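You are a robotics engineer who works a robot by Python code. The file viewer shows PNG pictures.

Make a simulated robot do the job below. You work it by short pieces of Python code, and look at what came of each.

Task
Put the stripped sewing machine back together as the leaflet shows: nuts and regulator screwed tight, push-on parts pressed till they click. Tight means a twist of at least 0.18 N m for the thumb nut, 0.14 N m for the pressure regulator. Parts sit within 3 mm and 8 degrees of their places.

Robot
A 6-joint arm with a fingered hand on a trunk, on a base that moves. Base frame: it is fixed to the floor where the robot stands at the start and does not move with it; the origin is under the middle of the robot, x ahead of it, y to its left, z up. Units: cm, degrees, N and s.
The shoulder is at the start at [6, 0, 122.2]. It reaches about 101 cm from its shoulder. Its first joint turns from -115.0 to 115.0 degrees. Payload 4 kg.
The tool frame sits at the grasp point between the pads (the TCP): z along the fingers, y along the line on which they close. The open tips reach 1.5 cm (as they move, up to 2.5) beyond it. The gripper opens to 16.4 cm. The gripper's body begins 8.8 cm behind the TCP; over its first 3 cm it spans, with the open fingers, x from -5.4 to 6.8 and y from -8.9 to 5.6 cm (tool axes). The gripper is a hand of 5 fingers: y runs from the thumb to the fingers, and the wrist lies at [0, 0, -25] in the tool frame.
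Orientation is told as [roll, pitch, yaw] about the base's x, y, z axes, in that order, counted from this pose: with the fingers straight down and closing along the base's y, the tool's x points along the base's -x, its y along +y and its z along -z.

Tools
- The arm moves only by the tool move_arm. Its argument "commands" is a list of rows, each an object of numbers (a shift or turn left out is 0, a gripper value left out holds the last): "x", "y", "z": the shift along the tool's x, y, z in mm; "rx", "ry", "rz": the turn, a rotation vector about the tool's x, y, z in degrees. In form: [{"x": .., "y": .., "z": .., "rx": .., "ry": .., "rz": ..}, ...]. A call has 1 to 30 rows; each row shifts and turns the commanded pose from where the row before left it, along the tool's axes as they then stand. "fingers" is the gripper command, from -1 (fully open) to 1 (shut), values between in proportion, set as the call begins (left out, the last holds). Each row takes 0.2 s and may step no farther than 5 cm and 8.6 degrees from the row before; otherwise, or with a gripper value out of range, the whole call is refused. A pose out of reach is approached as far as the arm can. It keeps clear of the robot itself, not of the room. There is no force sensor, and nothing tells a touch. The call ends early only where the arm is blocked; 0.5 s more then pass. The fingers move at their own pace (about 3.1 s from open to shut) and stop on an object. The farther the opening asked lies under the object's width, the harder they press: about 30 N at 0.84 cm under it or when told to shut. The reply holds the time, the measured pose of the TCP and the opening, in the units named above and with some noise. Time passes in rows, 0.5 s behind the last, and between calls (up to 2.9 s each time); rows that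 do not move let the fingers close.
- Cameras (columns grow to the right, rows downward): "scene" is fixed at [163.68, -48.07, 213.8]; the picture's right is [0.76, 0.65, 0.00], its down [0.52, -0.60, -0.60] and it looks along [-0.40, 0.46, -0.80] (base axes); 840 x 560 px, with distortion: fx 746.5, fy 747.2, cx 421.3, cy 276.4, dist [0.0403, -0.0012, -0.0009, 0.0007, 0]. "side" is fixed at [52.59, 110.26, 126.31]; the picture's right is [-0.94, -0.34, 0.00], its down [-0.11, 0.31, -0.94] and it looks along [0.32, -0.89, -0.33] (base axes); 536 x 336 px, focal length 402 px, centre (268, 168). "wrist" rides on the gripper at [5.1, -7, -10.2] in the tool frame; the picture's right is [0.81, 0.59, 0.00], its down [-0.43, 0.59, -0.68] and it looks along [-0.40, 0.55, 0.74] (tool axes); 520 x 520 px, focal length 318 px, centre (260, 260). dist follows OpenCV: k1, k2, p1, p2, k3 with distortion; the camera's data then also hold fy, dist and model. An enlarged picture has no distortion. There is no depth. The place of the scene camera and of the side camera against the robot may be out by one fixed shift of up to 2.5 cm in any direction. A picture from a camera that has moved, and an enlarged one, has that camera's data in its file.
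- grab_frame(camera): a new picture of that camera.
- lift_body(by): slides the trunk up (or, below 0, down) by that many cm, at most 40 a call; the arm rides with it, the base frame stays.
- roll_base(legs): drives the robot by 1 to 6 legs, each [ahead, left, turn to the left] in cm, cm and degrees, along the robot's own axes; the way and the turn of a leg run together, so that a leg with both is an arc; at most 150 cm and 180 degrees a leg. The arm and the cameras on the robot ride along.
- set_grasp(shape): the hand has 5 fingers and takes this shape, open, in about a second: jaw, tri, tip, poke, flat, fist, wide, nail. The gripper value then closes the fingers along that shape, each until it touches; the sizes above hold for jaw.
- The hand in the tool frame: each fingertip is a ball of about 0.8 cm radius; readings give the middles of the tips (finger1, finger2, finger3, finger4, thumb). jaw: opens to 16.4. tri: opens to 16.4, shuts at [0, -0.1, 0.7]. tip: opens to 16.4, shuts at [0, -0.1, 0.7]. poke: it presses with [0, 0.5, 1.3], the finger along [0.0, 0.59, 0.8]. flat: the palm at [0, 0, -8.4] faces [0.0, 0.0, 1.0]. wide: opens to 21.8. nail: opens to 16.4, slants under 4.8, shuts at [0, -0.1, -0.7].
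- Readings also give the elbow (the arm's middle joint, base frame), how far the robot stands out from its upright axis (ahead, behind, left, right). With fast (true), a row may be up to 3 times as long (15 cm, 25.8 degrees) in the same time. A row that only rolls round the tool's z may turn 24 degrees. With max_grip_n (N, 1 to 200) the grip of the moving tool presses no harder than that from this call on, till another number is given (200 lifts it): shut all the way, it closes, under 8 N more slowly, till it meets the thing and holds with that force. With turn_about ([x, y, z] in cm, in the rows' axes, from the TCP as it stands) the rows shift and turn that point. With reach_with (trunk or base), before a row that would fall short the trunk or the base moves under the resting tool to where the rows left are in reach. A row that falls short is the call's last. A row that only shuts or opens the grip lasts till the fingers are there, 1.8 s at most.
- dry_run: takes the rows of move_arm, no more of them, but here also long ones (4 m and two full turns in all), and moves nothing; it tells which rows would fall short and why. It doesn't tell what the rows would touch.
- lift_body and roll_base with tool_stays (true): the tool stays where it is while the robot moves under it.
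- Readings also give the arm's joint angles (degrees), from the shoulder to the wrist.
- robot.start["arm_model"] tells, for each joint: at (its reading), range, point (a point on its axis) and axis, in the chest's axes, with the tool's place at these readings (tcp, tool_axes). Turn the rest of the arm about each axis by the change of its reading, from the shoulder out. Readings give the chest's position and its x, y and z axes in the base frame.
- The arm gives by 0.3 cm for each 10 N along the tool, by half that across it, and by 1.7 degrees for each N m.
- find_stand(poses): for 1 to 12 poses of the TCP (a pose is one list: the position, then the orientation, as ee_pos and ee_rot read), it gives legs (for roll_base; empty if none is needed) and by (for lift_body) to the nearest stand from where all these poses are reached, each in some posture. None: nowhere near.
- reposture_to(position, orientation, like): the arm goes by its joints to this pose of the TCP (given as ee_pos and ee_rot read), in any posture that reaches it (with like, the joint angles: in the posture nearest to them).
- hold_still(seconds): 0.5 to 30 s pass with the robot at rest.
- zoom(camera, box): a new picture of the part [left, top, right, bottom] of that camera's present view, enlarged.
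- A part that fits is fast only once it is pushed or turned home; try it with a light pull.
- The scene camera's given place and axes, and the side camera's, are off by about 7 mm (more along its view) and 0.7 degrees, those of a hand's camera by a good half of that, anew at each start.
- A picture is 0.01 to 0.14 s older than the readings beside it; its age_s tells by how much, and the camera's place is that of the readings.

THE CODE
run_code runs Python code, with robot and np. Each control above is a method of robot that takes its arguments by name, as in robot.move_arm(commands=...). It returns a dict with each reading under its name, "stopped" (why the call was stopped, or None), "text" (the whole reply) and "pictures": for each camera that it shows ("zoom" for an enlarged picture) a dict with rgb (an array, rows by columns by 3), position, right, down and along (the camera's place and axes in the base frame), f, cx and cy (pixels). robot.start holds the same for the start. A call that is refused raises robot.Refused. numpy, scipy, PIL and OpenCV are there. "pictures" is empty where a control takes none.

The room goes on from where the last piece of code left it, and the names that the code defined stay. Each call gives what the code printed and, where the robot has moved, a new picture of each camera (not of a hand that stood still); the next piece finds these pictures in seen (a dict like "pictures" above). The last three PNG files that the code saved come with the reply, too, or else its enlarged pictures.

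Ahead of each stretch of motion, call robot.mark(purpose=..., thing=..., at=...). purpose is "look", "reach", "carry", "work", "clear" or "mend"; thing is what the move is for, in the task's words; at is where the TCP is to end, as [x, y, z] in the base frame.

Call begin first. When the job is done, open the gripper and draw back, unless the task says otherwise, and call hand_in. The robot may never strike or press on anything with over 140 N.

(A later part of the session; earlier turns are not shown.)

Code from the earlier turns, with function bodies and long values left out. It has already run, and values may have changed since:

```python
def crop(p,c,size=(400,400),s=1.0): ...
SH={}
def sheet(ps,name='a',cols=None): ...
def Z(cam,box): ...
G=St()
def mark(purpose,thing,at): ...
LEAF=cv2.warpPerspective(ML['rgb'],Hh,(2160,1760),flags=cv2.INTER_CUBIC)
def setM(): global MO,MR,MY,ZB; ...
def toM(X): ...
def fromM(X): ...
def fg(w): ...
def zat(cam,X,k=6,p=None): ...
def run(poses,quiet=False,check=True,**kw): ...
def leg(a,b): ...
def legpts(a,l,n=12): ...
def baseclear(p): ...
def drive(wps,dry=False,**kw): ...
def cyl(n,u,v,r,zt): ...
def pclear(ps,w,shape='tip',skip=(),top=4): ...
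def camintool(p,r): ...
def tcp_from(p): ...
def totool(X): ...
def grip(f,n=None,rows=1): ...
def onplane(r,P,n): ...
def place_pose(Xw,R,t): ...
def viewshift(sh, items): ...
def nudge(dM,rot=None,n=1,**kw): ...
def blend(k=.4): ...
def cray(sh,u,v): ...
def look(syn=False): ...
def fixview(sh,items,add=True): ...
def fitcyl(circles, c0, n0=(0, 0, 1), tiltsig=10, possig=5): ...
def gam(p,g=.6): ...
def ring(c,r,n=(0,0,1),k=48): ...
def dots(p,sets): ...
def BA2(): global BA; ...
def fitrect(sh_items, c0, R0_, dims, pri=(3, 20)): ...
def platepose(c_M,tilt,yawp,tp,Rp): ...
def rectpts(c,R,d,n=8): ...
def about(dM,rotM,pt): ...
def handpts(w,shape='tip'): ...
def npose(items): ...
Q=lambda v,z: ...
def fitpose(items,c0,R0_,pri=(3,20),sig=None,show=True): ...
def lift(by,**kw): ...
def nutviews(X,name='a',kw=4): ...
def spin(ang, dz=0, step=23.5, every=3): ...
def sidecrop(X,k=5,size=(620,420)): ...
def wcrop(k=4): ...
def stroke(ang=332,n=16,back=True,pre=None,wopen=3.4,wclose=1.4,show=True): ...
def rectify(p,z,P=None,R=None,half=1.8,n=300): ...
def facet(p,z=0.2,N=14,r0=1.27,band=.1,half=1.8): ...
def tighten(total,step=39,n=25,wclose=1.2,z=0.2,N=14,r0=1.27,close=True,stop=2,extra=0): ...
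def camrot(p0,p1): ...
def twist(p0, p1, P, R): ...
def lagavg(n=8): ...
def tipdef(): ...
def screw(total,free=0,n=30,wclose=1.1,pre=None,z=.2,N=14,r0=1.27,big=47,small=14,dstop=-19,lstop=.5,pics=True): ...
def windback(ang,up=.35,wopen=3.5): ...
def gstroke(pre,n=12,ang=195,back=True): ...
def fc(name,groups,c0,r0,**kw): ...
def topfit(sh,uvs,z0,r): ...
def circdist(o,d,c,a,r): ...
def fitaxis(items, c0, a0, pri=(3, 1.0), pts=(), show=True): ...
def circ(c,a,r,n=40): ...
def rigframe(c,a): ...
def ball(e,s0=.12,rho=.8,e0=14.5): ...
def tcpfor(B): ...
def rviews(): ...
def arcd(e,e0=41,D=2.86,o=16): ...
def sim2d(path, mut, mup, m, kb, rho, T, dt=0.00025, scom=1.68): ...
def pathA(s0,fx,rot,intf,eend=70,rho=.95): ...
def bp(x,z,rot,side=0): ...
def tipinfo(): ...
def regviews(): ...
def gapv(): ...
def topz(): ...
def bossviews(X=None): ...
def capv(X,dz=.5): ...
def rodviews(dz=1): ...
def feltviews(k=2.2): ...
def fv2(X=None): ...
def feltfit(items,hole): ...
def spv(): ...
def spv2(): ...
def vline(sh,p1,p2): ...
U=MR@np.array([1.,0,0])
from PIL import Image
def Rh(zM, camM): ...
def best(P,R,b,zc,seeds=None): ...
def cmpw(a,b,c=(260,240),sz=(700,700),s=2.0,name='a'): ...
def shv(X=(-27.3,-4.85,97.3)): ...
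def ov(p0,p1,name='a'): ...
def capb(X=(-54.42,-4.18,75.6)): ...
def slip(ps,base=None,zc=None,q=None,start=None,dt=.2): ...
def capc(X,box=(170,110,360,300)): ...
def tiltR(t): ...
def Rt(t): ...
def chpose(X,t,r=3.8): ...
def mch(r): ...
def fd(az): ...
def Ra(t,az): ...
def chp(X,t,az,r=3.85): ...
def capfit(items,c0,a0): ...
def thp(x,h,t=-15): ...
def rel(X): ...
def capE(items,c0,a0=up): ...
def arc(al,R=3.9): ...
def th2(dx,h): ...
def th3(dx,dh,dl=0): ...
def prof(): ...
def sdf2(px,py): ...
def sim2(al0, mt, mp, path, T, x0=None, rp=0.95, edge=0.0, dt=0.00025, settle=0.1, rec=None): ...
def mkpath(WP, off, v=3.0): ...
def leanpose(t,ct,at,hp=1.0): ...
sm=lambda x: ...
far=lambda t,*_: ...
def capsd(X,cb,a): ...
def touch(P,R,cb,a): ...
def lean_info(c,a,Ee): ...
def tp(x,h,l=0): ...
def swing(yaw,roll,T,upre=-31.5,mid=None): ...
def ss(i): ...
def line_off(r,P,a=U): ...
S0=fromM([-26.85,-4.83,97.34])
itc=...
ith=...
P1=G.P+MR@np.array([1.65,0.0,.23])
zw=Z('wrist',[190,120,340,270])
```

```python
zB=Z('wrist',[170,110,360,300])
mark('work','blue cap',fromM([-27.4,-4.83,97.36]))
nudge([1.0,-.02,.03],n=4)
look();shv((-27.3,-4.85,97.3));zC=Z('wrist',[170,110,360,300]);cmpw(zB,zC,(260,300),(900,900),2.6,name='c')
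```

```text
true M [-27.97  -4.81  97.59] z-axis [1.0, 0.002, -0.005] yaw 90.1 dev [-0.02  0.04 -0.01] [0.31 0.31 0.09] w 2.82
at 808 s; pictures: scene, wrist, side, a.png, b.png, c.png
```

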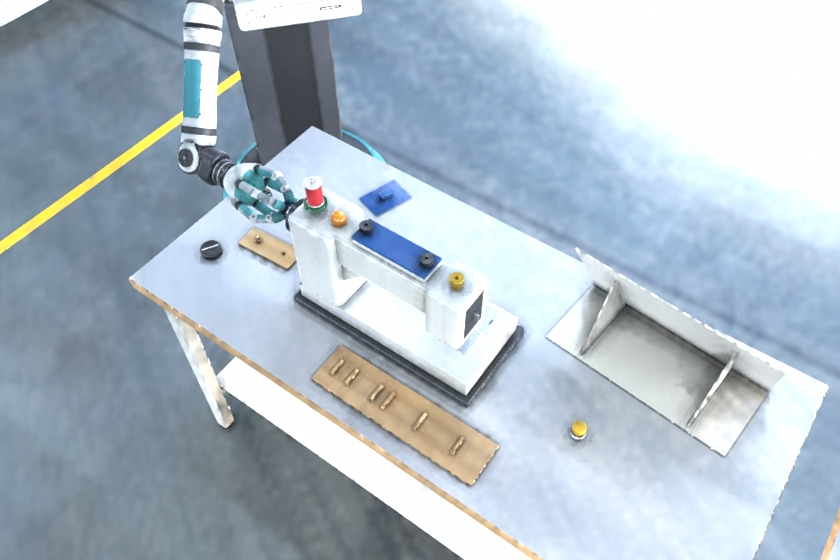

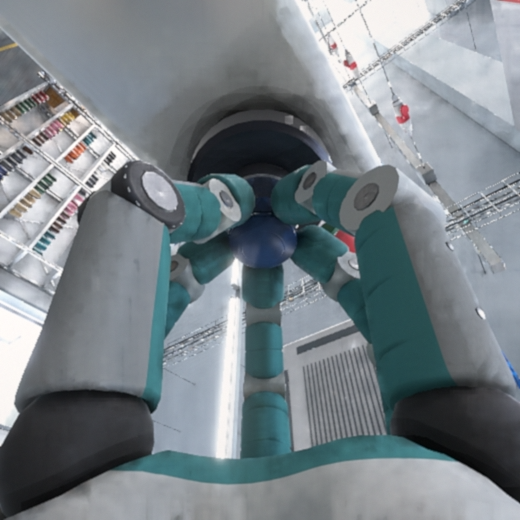

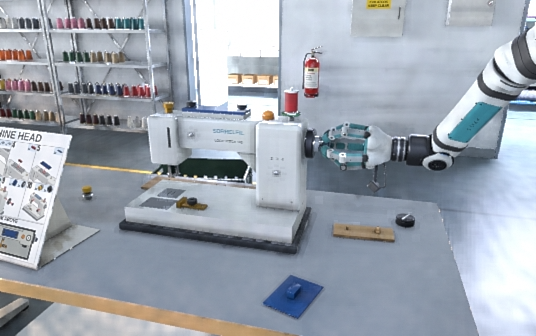

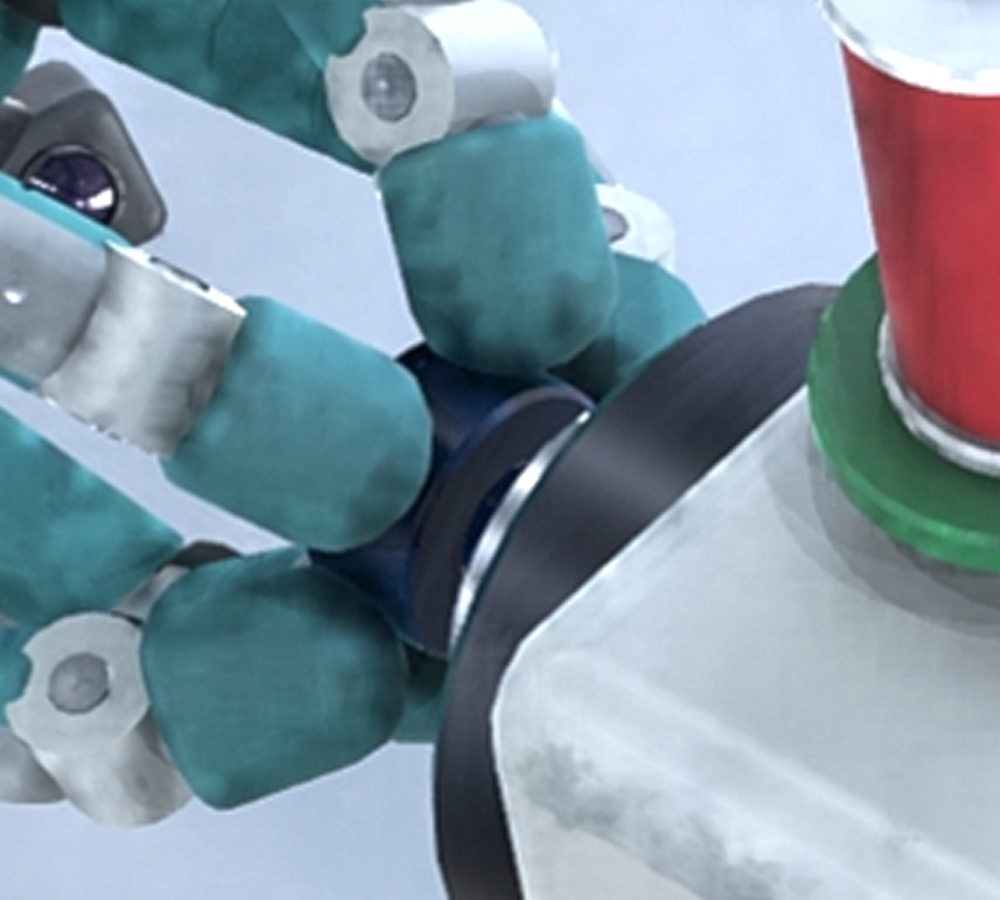

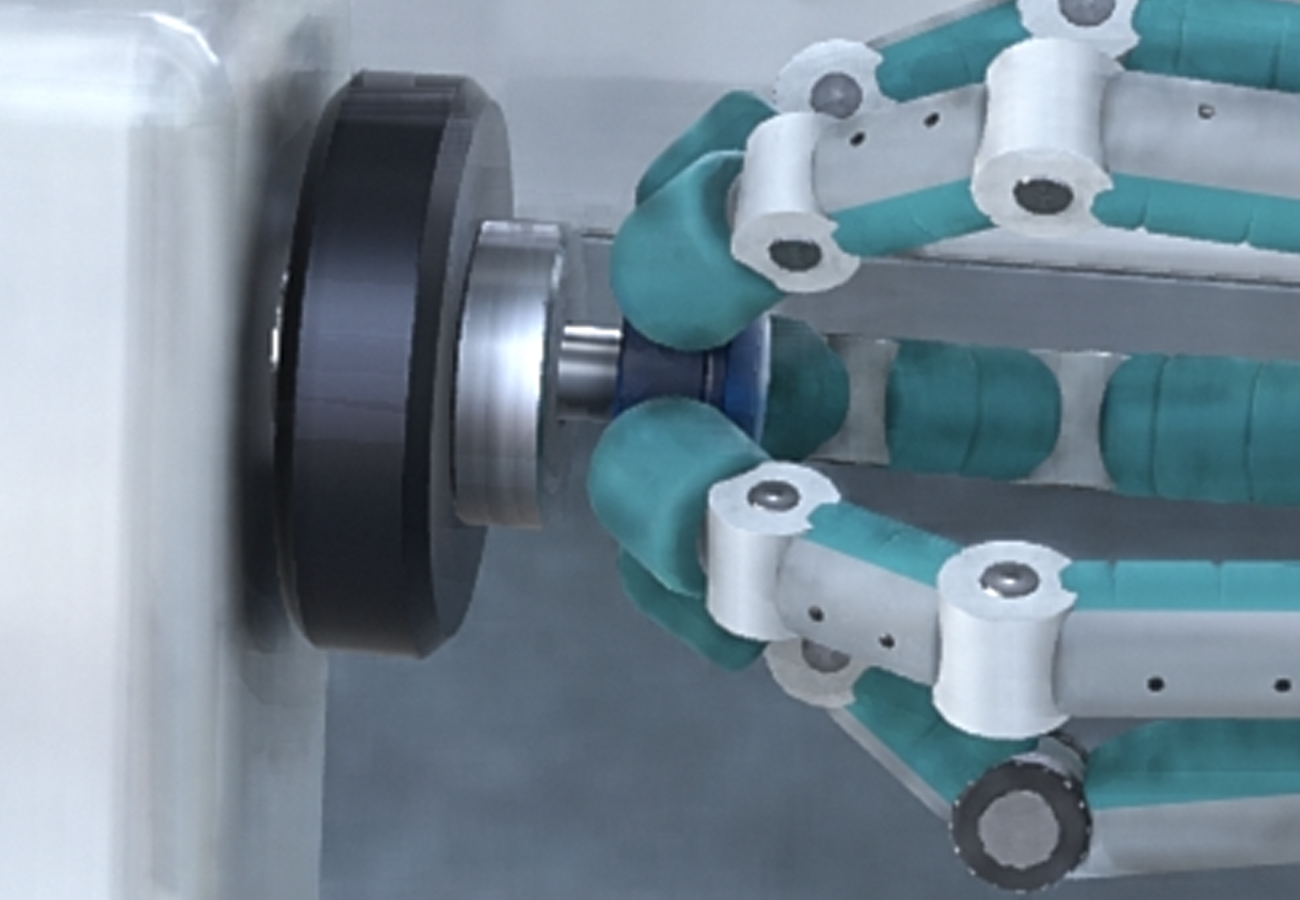

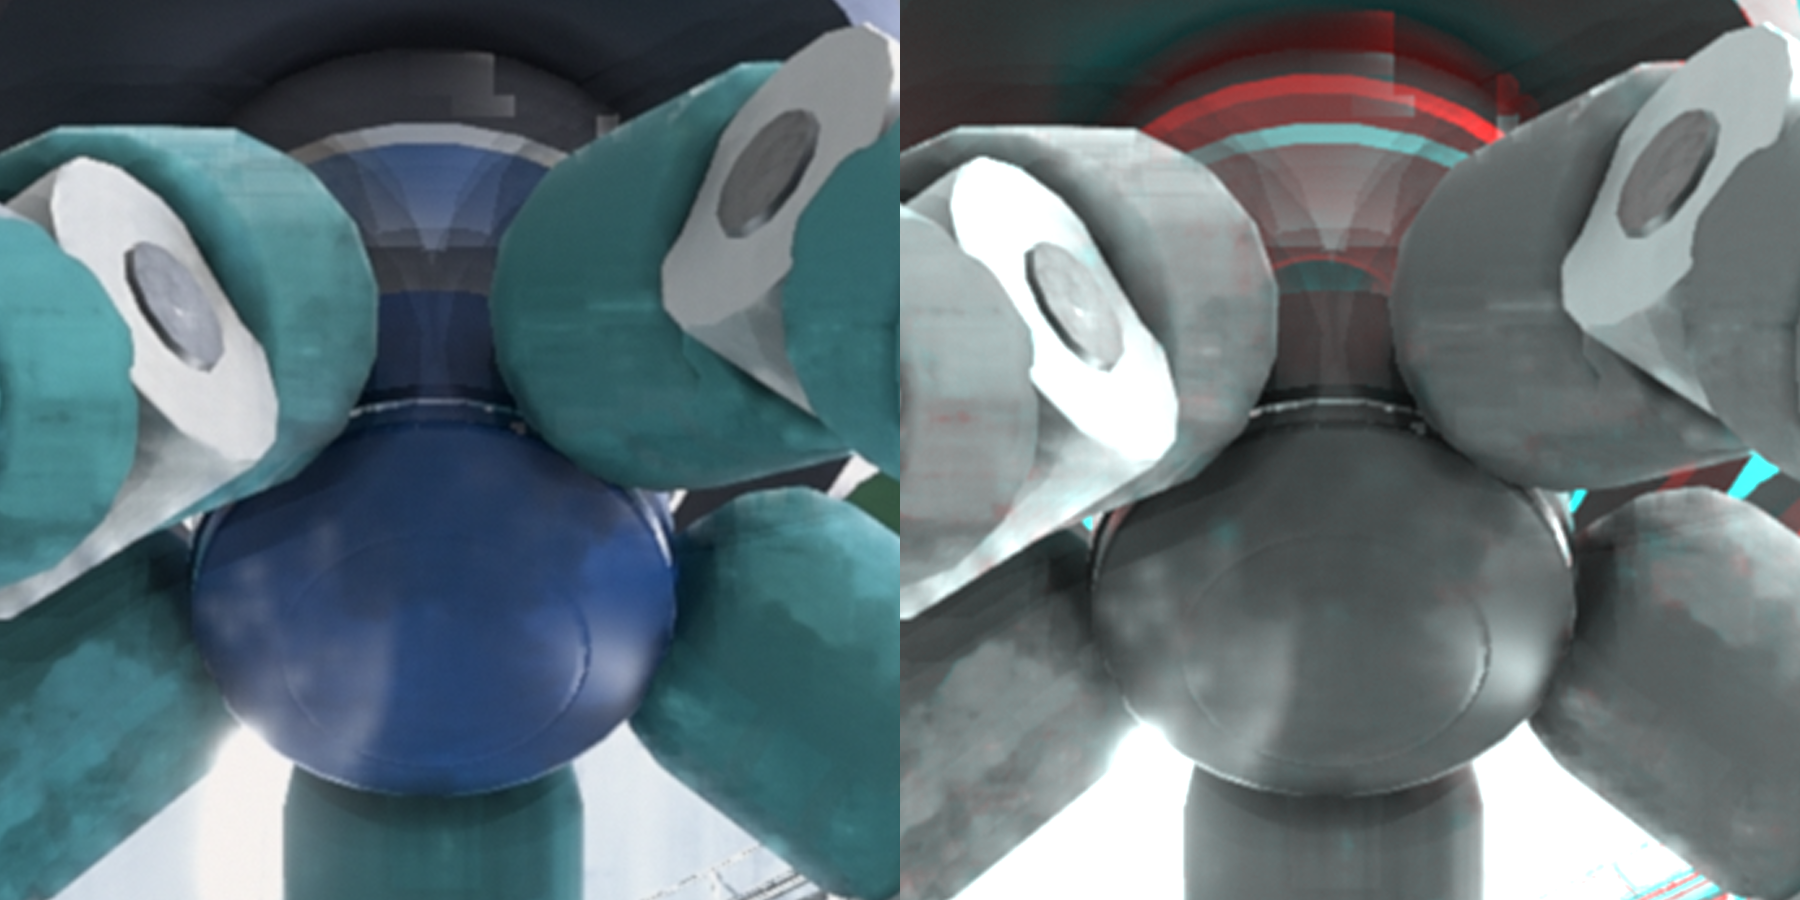

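```python
P0=G.P.copy();uA=toM(G.aP)[0]
run([(P0+U*d+[0,0,-.04],G.R) for d in (.1,.35,.65,.95,1.25,1.5,1.7,1.7)],fingers=1,max_grip_n=25)
look();shv((-27.3,-4.85,97.3));zD=Z('wrist',[170,110,360,300]);cmpw(zC,zD,(260,300),(900,900),2.6,name='c')
```

```text
t 810.1 pos [72.85 14.46 97.45] rot [90.0, 0.4, -84.9] w 2.91 err [-0.7  -0.14 -0.11] [ 0.47  0.04 -0.1 ] q [22.1, 65.2, 0.0, 73.6, 111.3, 72.4, -141.8] stop None
  true M [-27.22  -5.02  97.44] z-axis [1.0, -0.002, 0.002] yaw 89.9 dev [-0.97 -0.17 -0.12] [ 0.45 -0.1  -0.14] w 2.91
at 810 s; pictures: scene, wrist, side, a.png, b.png, c.png
```

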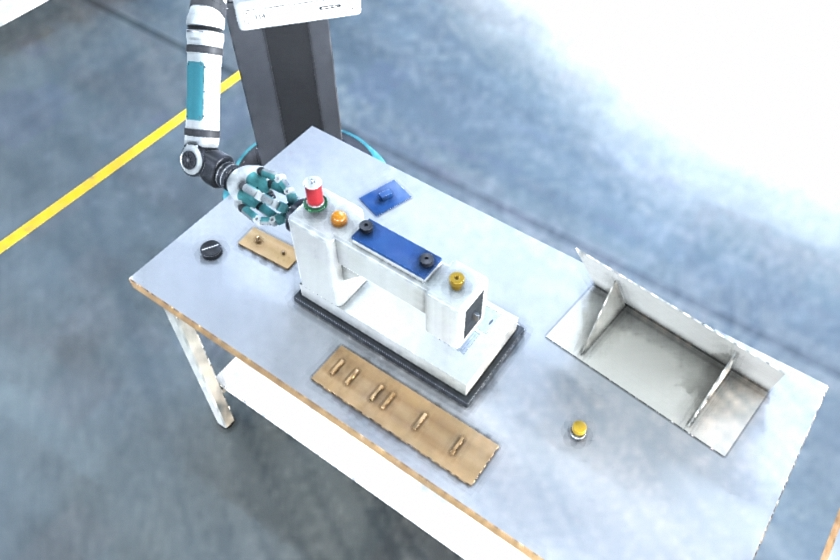

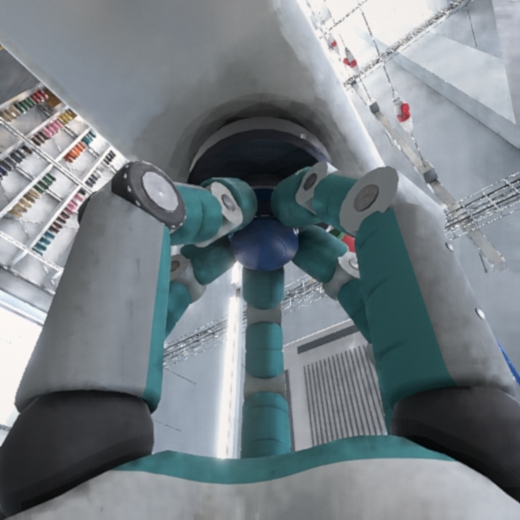

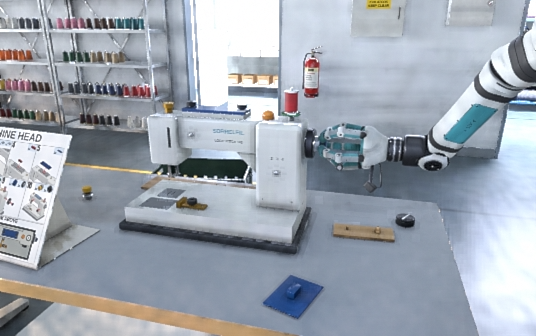

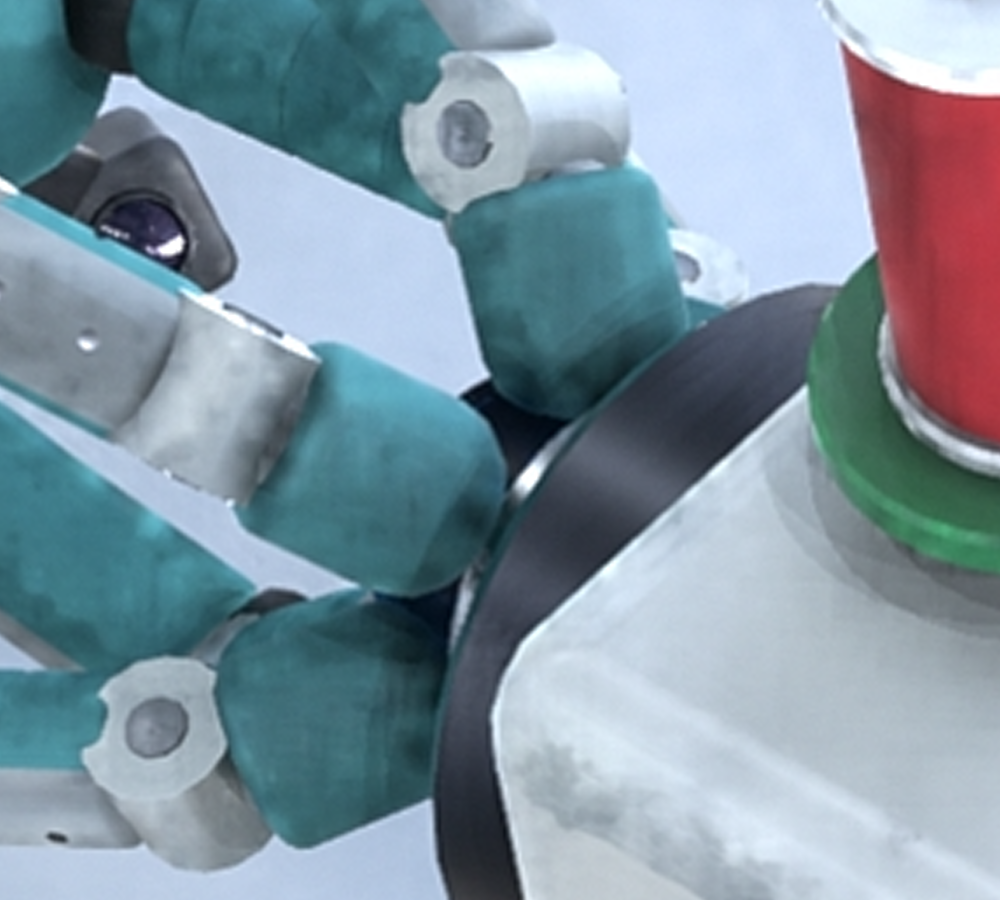

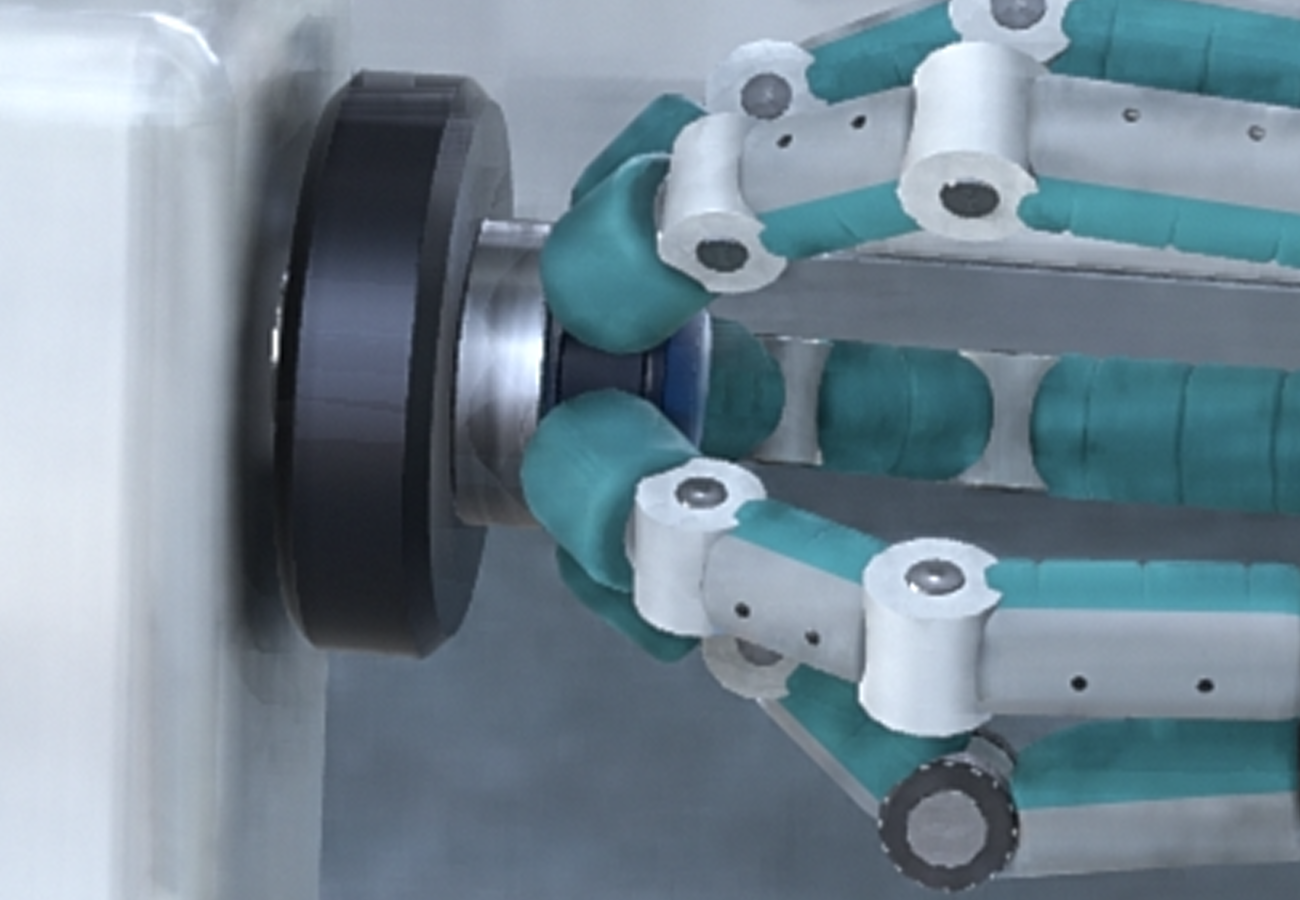

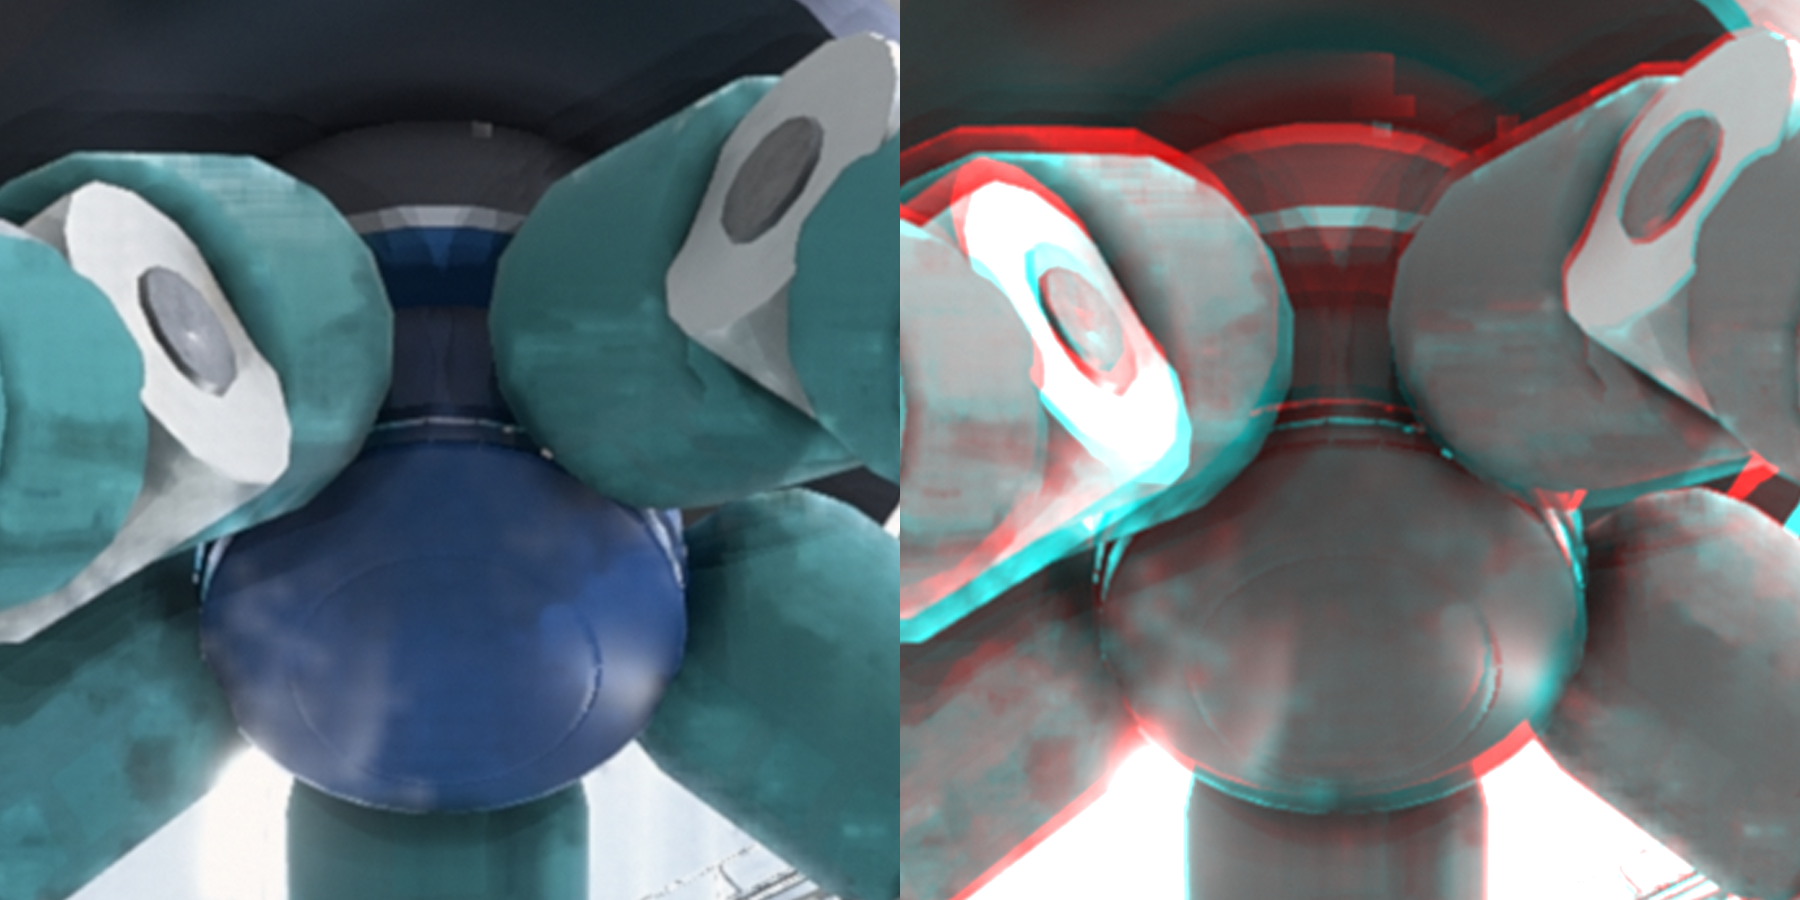

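```python
s_press=SH['b'][0][0]
run([(P0+U*d+[0,0,-.1],G.R) for d in (1.3,.9,.8)],max_grip_n=5,fingers=1,quiet=True)
run([(P0+U*d+[0,0,-.1],G.R) for d in (.6,.4,.28)])
look();X=fromM((-27.3,-4.85,97.3));s_pull=crop(zat('side',X,6),X,(1300,900),4.5)
sheet([s_pull],'b');ov(s_press,s_pull,'a');zE=Z('wrist',[170,110,360,300]);cmpw(zD,zE,(260,300),(900,900),2.6,name='c')
```

```text
t 812.0 pos [72.49 14.5  97.41] rot [89.9, 0.2, -84.8] w 2.75 err [ 0.36  0.03 -0.09] [ 0.27  0.12 -0.  ] q [22.6, 64.6, 0.0, 74.4, 110.9, 72.8, -142.0] stop None
  true M [-27.29  -4.8   97.38] z-axis [1.0, 0.003, -0.004] yaw 90.2 dev [ 0.38  0.05 -0.12] [0.34 0.22 0.16] w 2.75
at 812 s; pictures: scene, wrist, side, b.png, a.png, c.png
```

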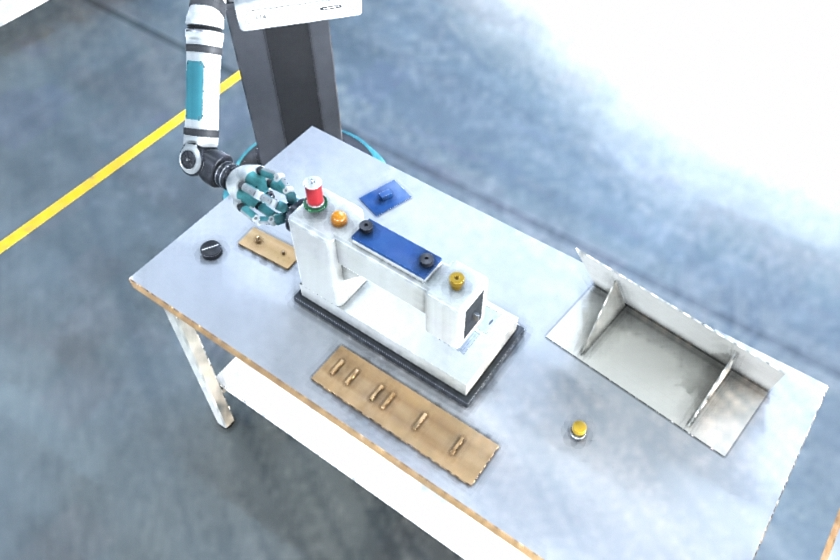

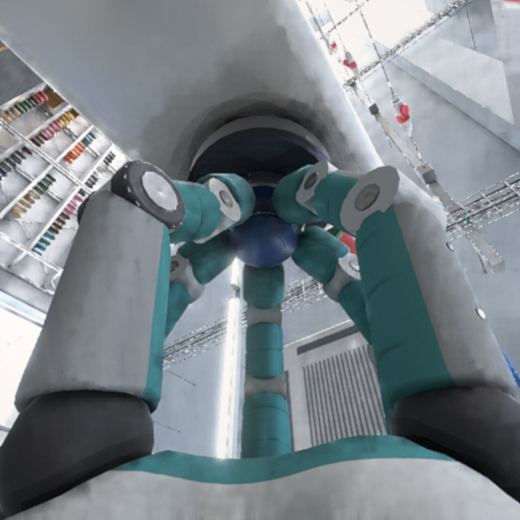

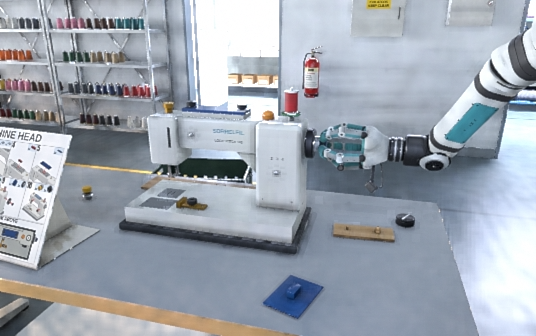

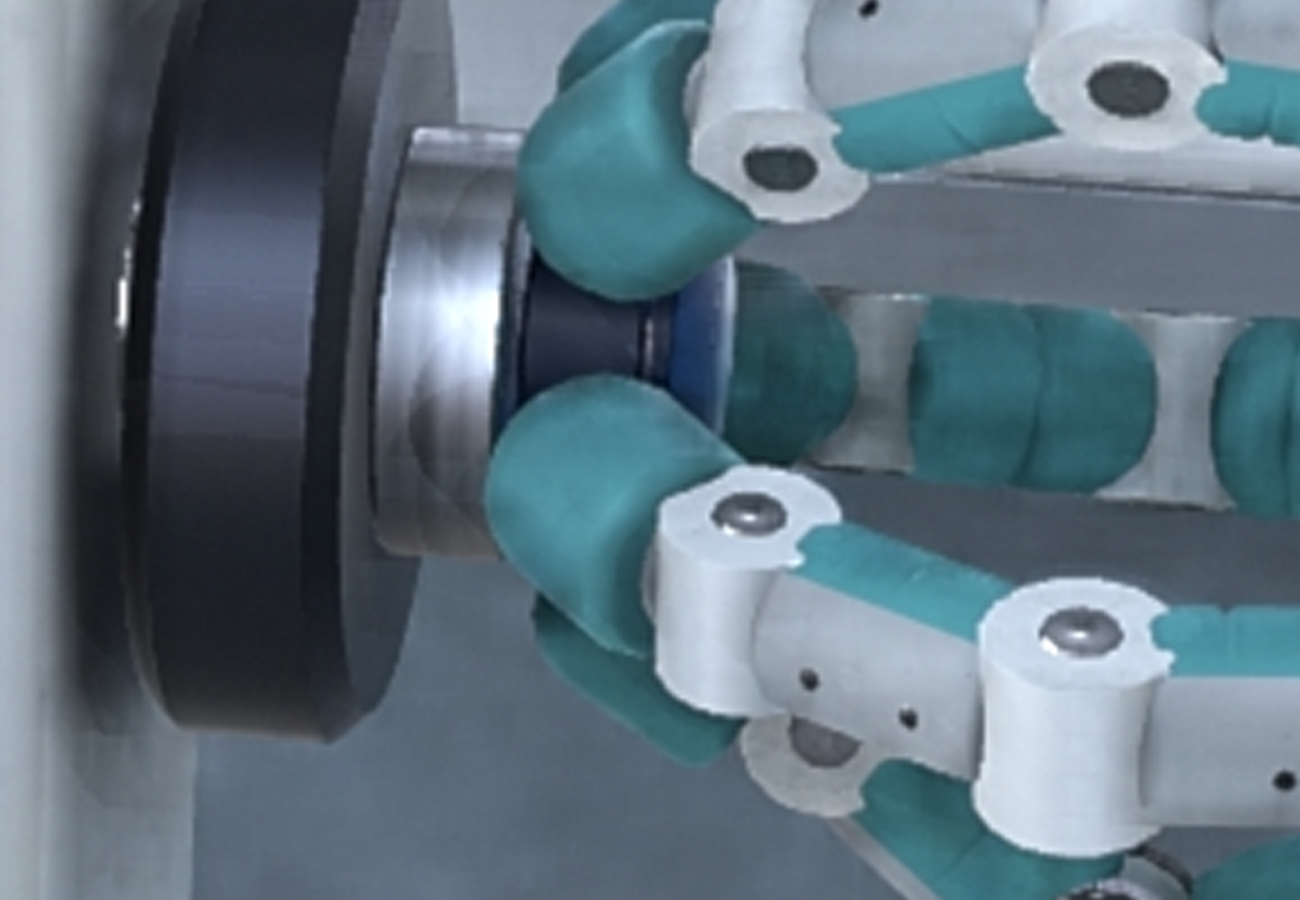

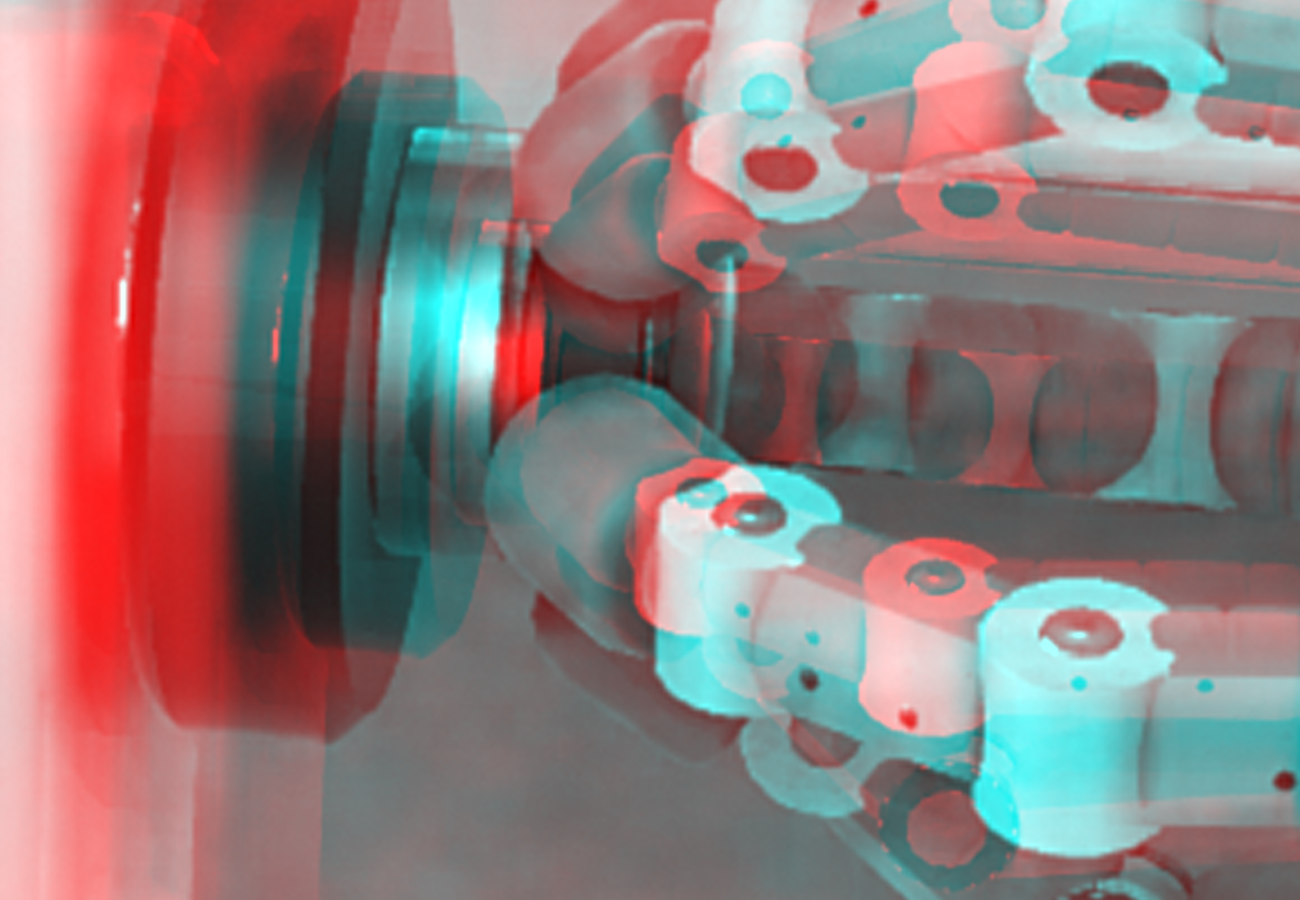

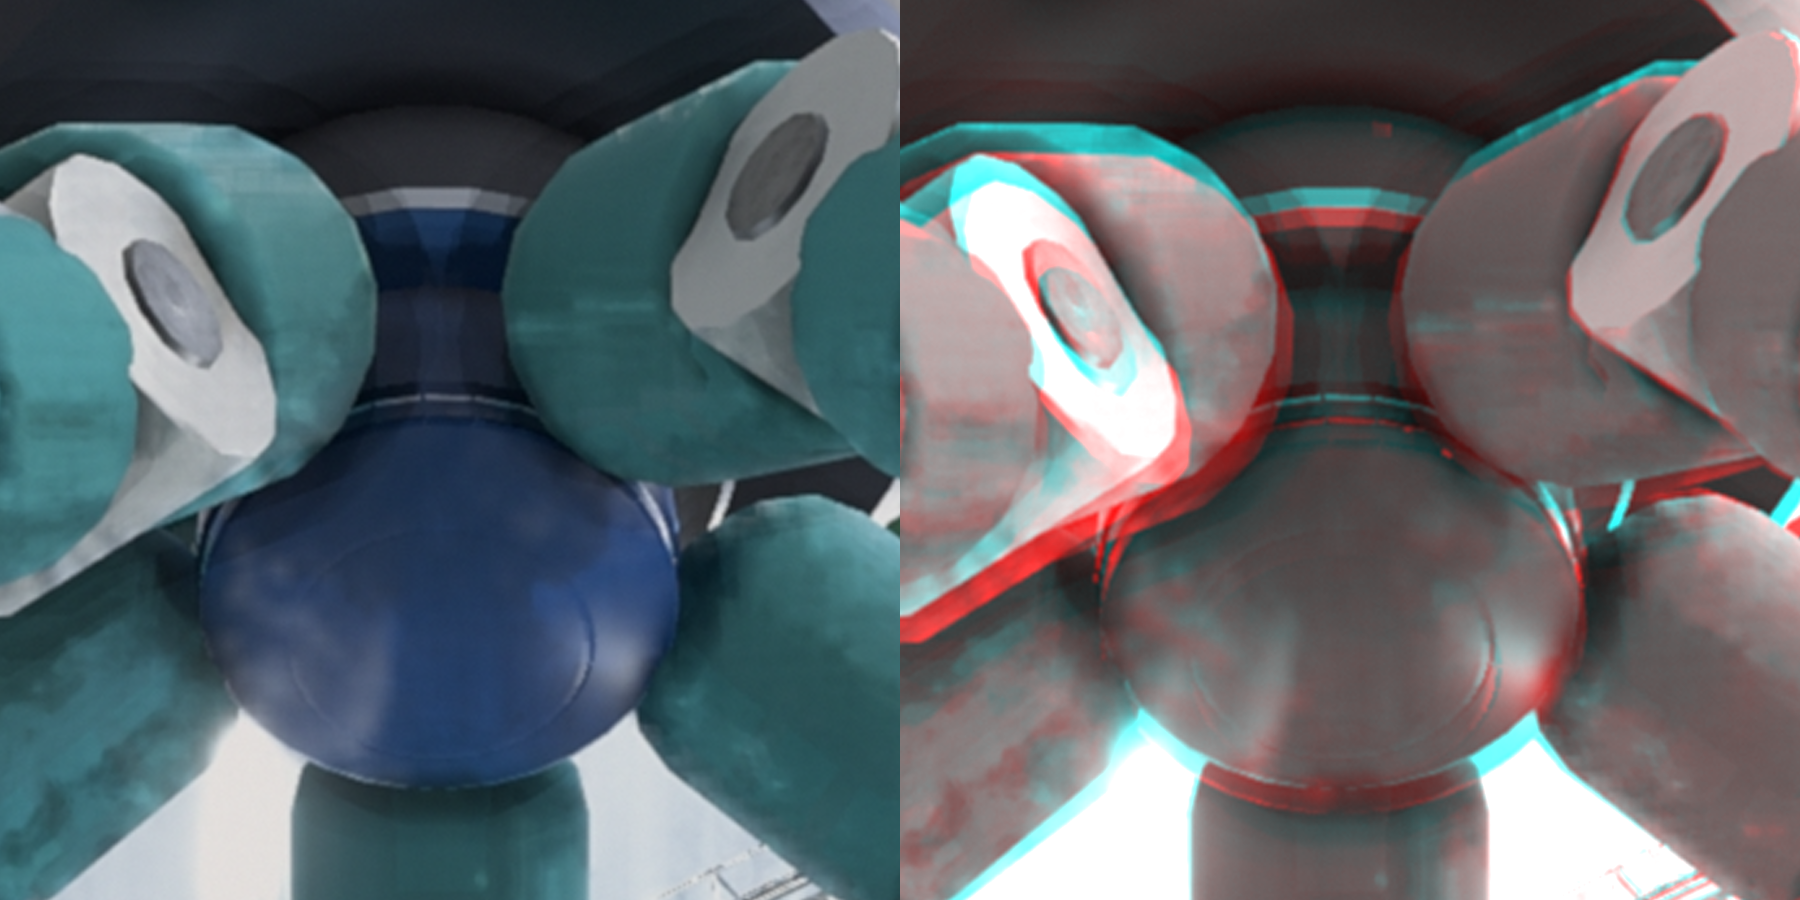

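```python
print(type(LEAF), (LEAF.keys() if isinstance(LEAF,dict) else getattr(LEAF,'shape',None)))
im=LEAF['rgb'] if isinstance(LEAF,dict) and 'rgb' in LEAF else LEAF
im=np.array(im);print(im.shape)
Image.fromarray(im.astype(np.uint8)).save('a.png')
X=fromM([-48.8,-11.97,76]);sheet([crop(zat('scene',X,6),X,(900,800),5),crop(zat('side',X,6),X,(900,800),5)],'b',2)
X=fromM([-16.16,1.2,90.75]);sheet([crop(zat('side',X,6),X,(1200,1000),5)],'c')
```

```text
<class 'numpy.ndarray'> (1760, 2160, 3)
(1760, 2160, 3)
at 812 s; pictures: b.png, c.png
```

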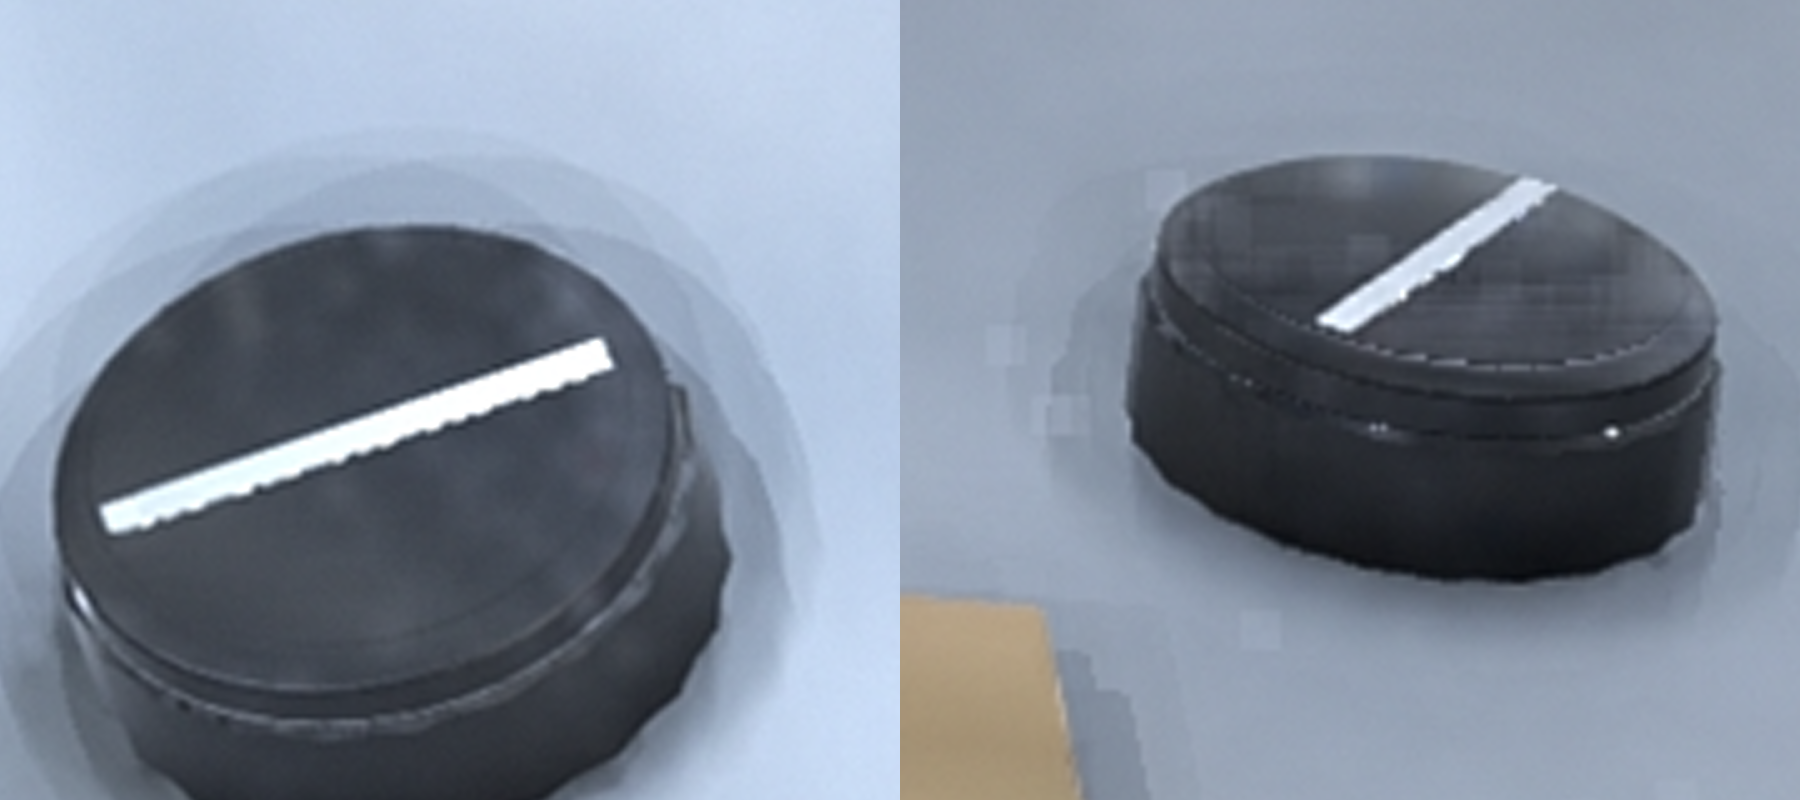

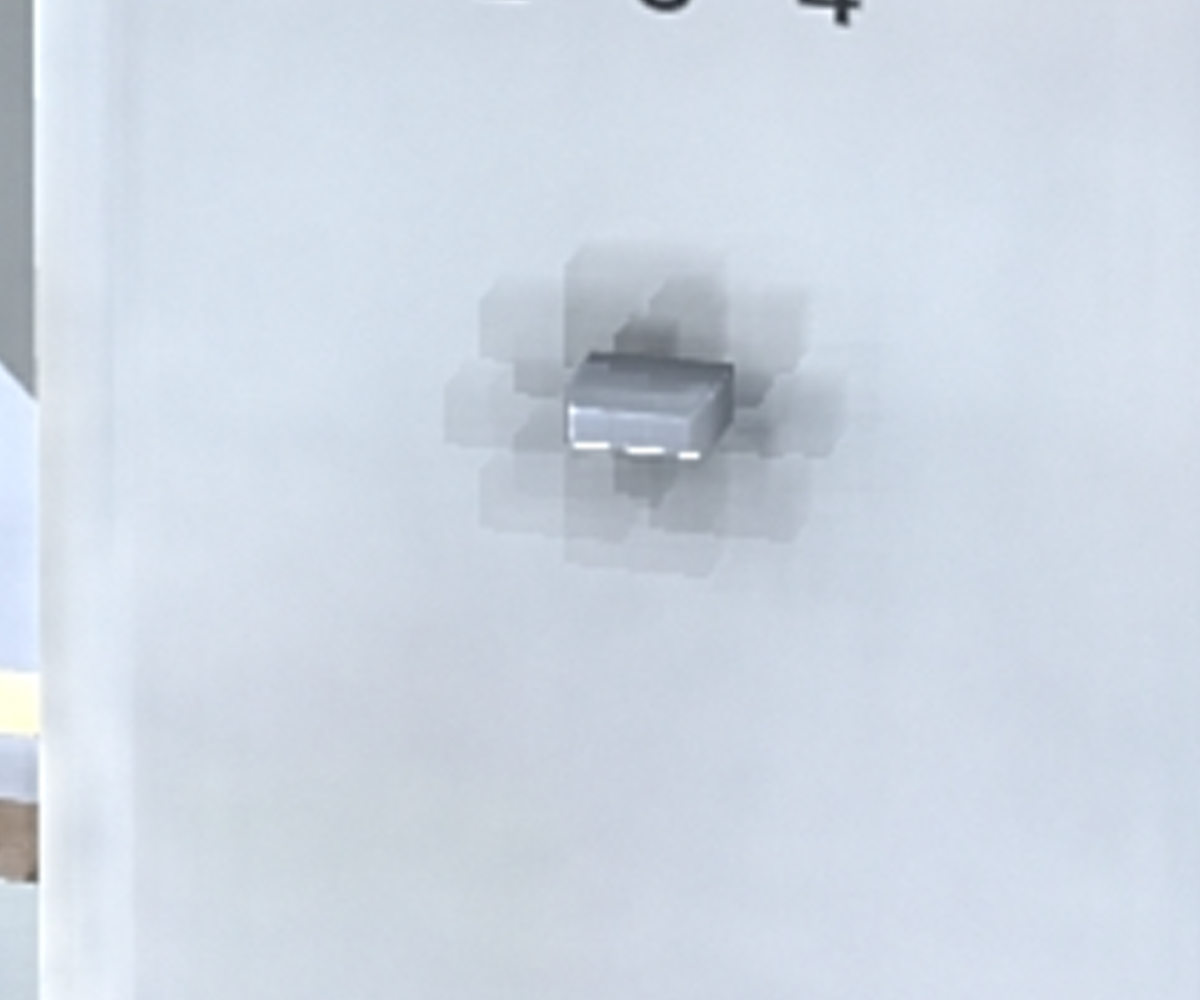

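```python
Image.fromarray(im.astype(np.uint8)).resize((1728,1408),Image.LANCZOS).save('a.png')
```

```text
at 812 s; pictures: a.png
```

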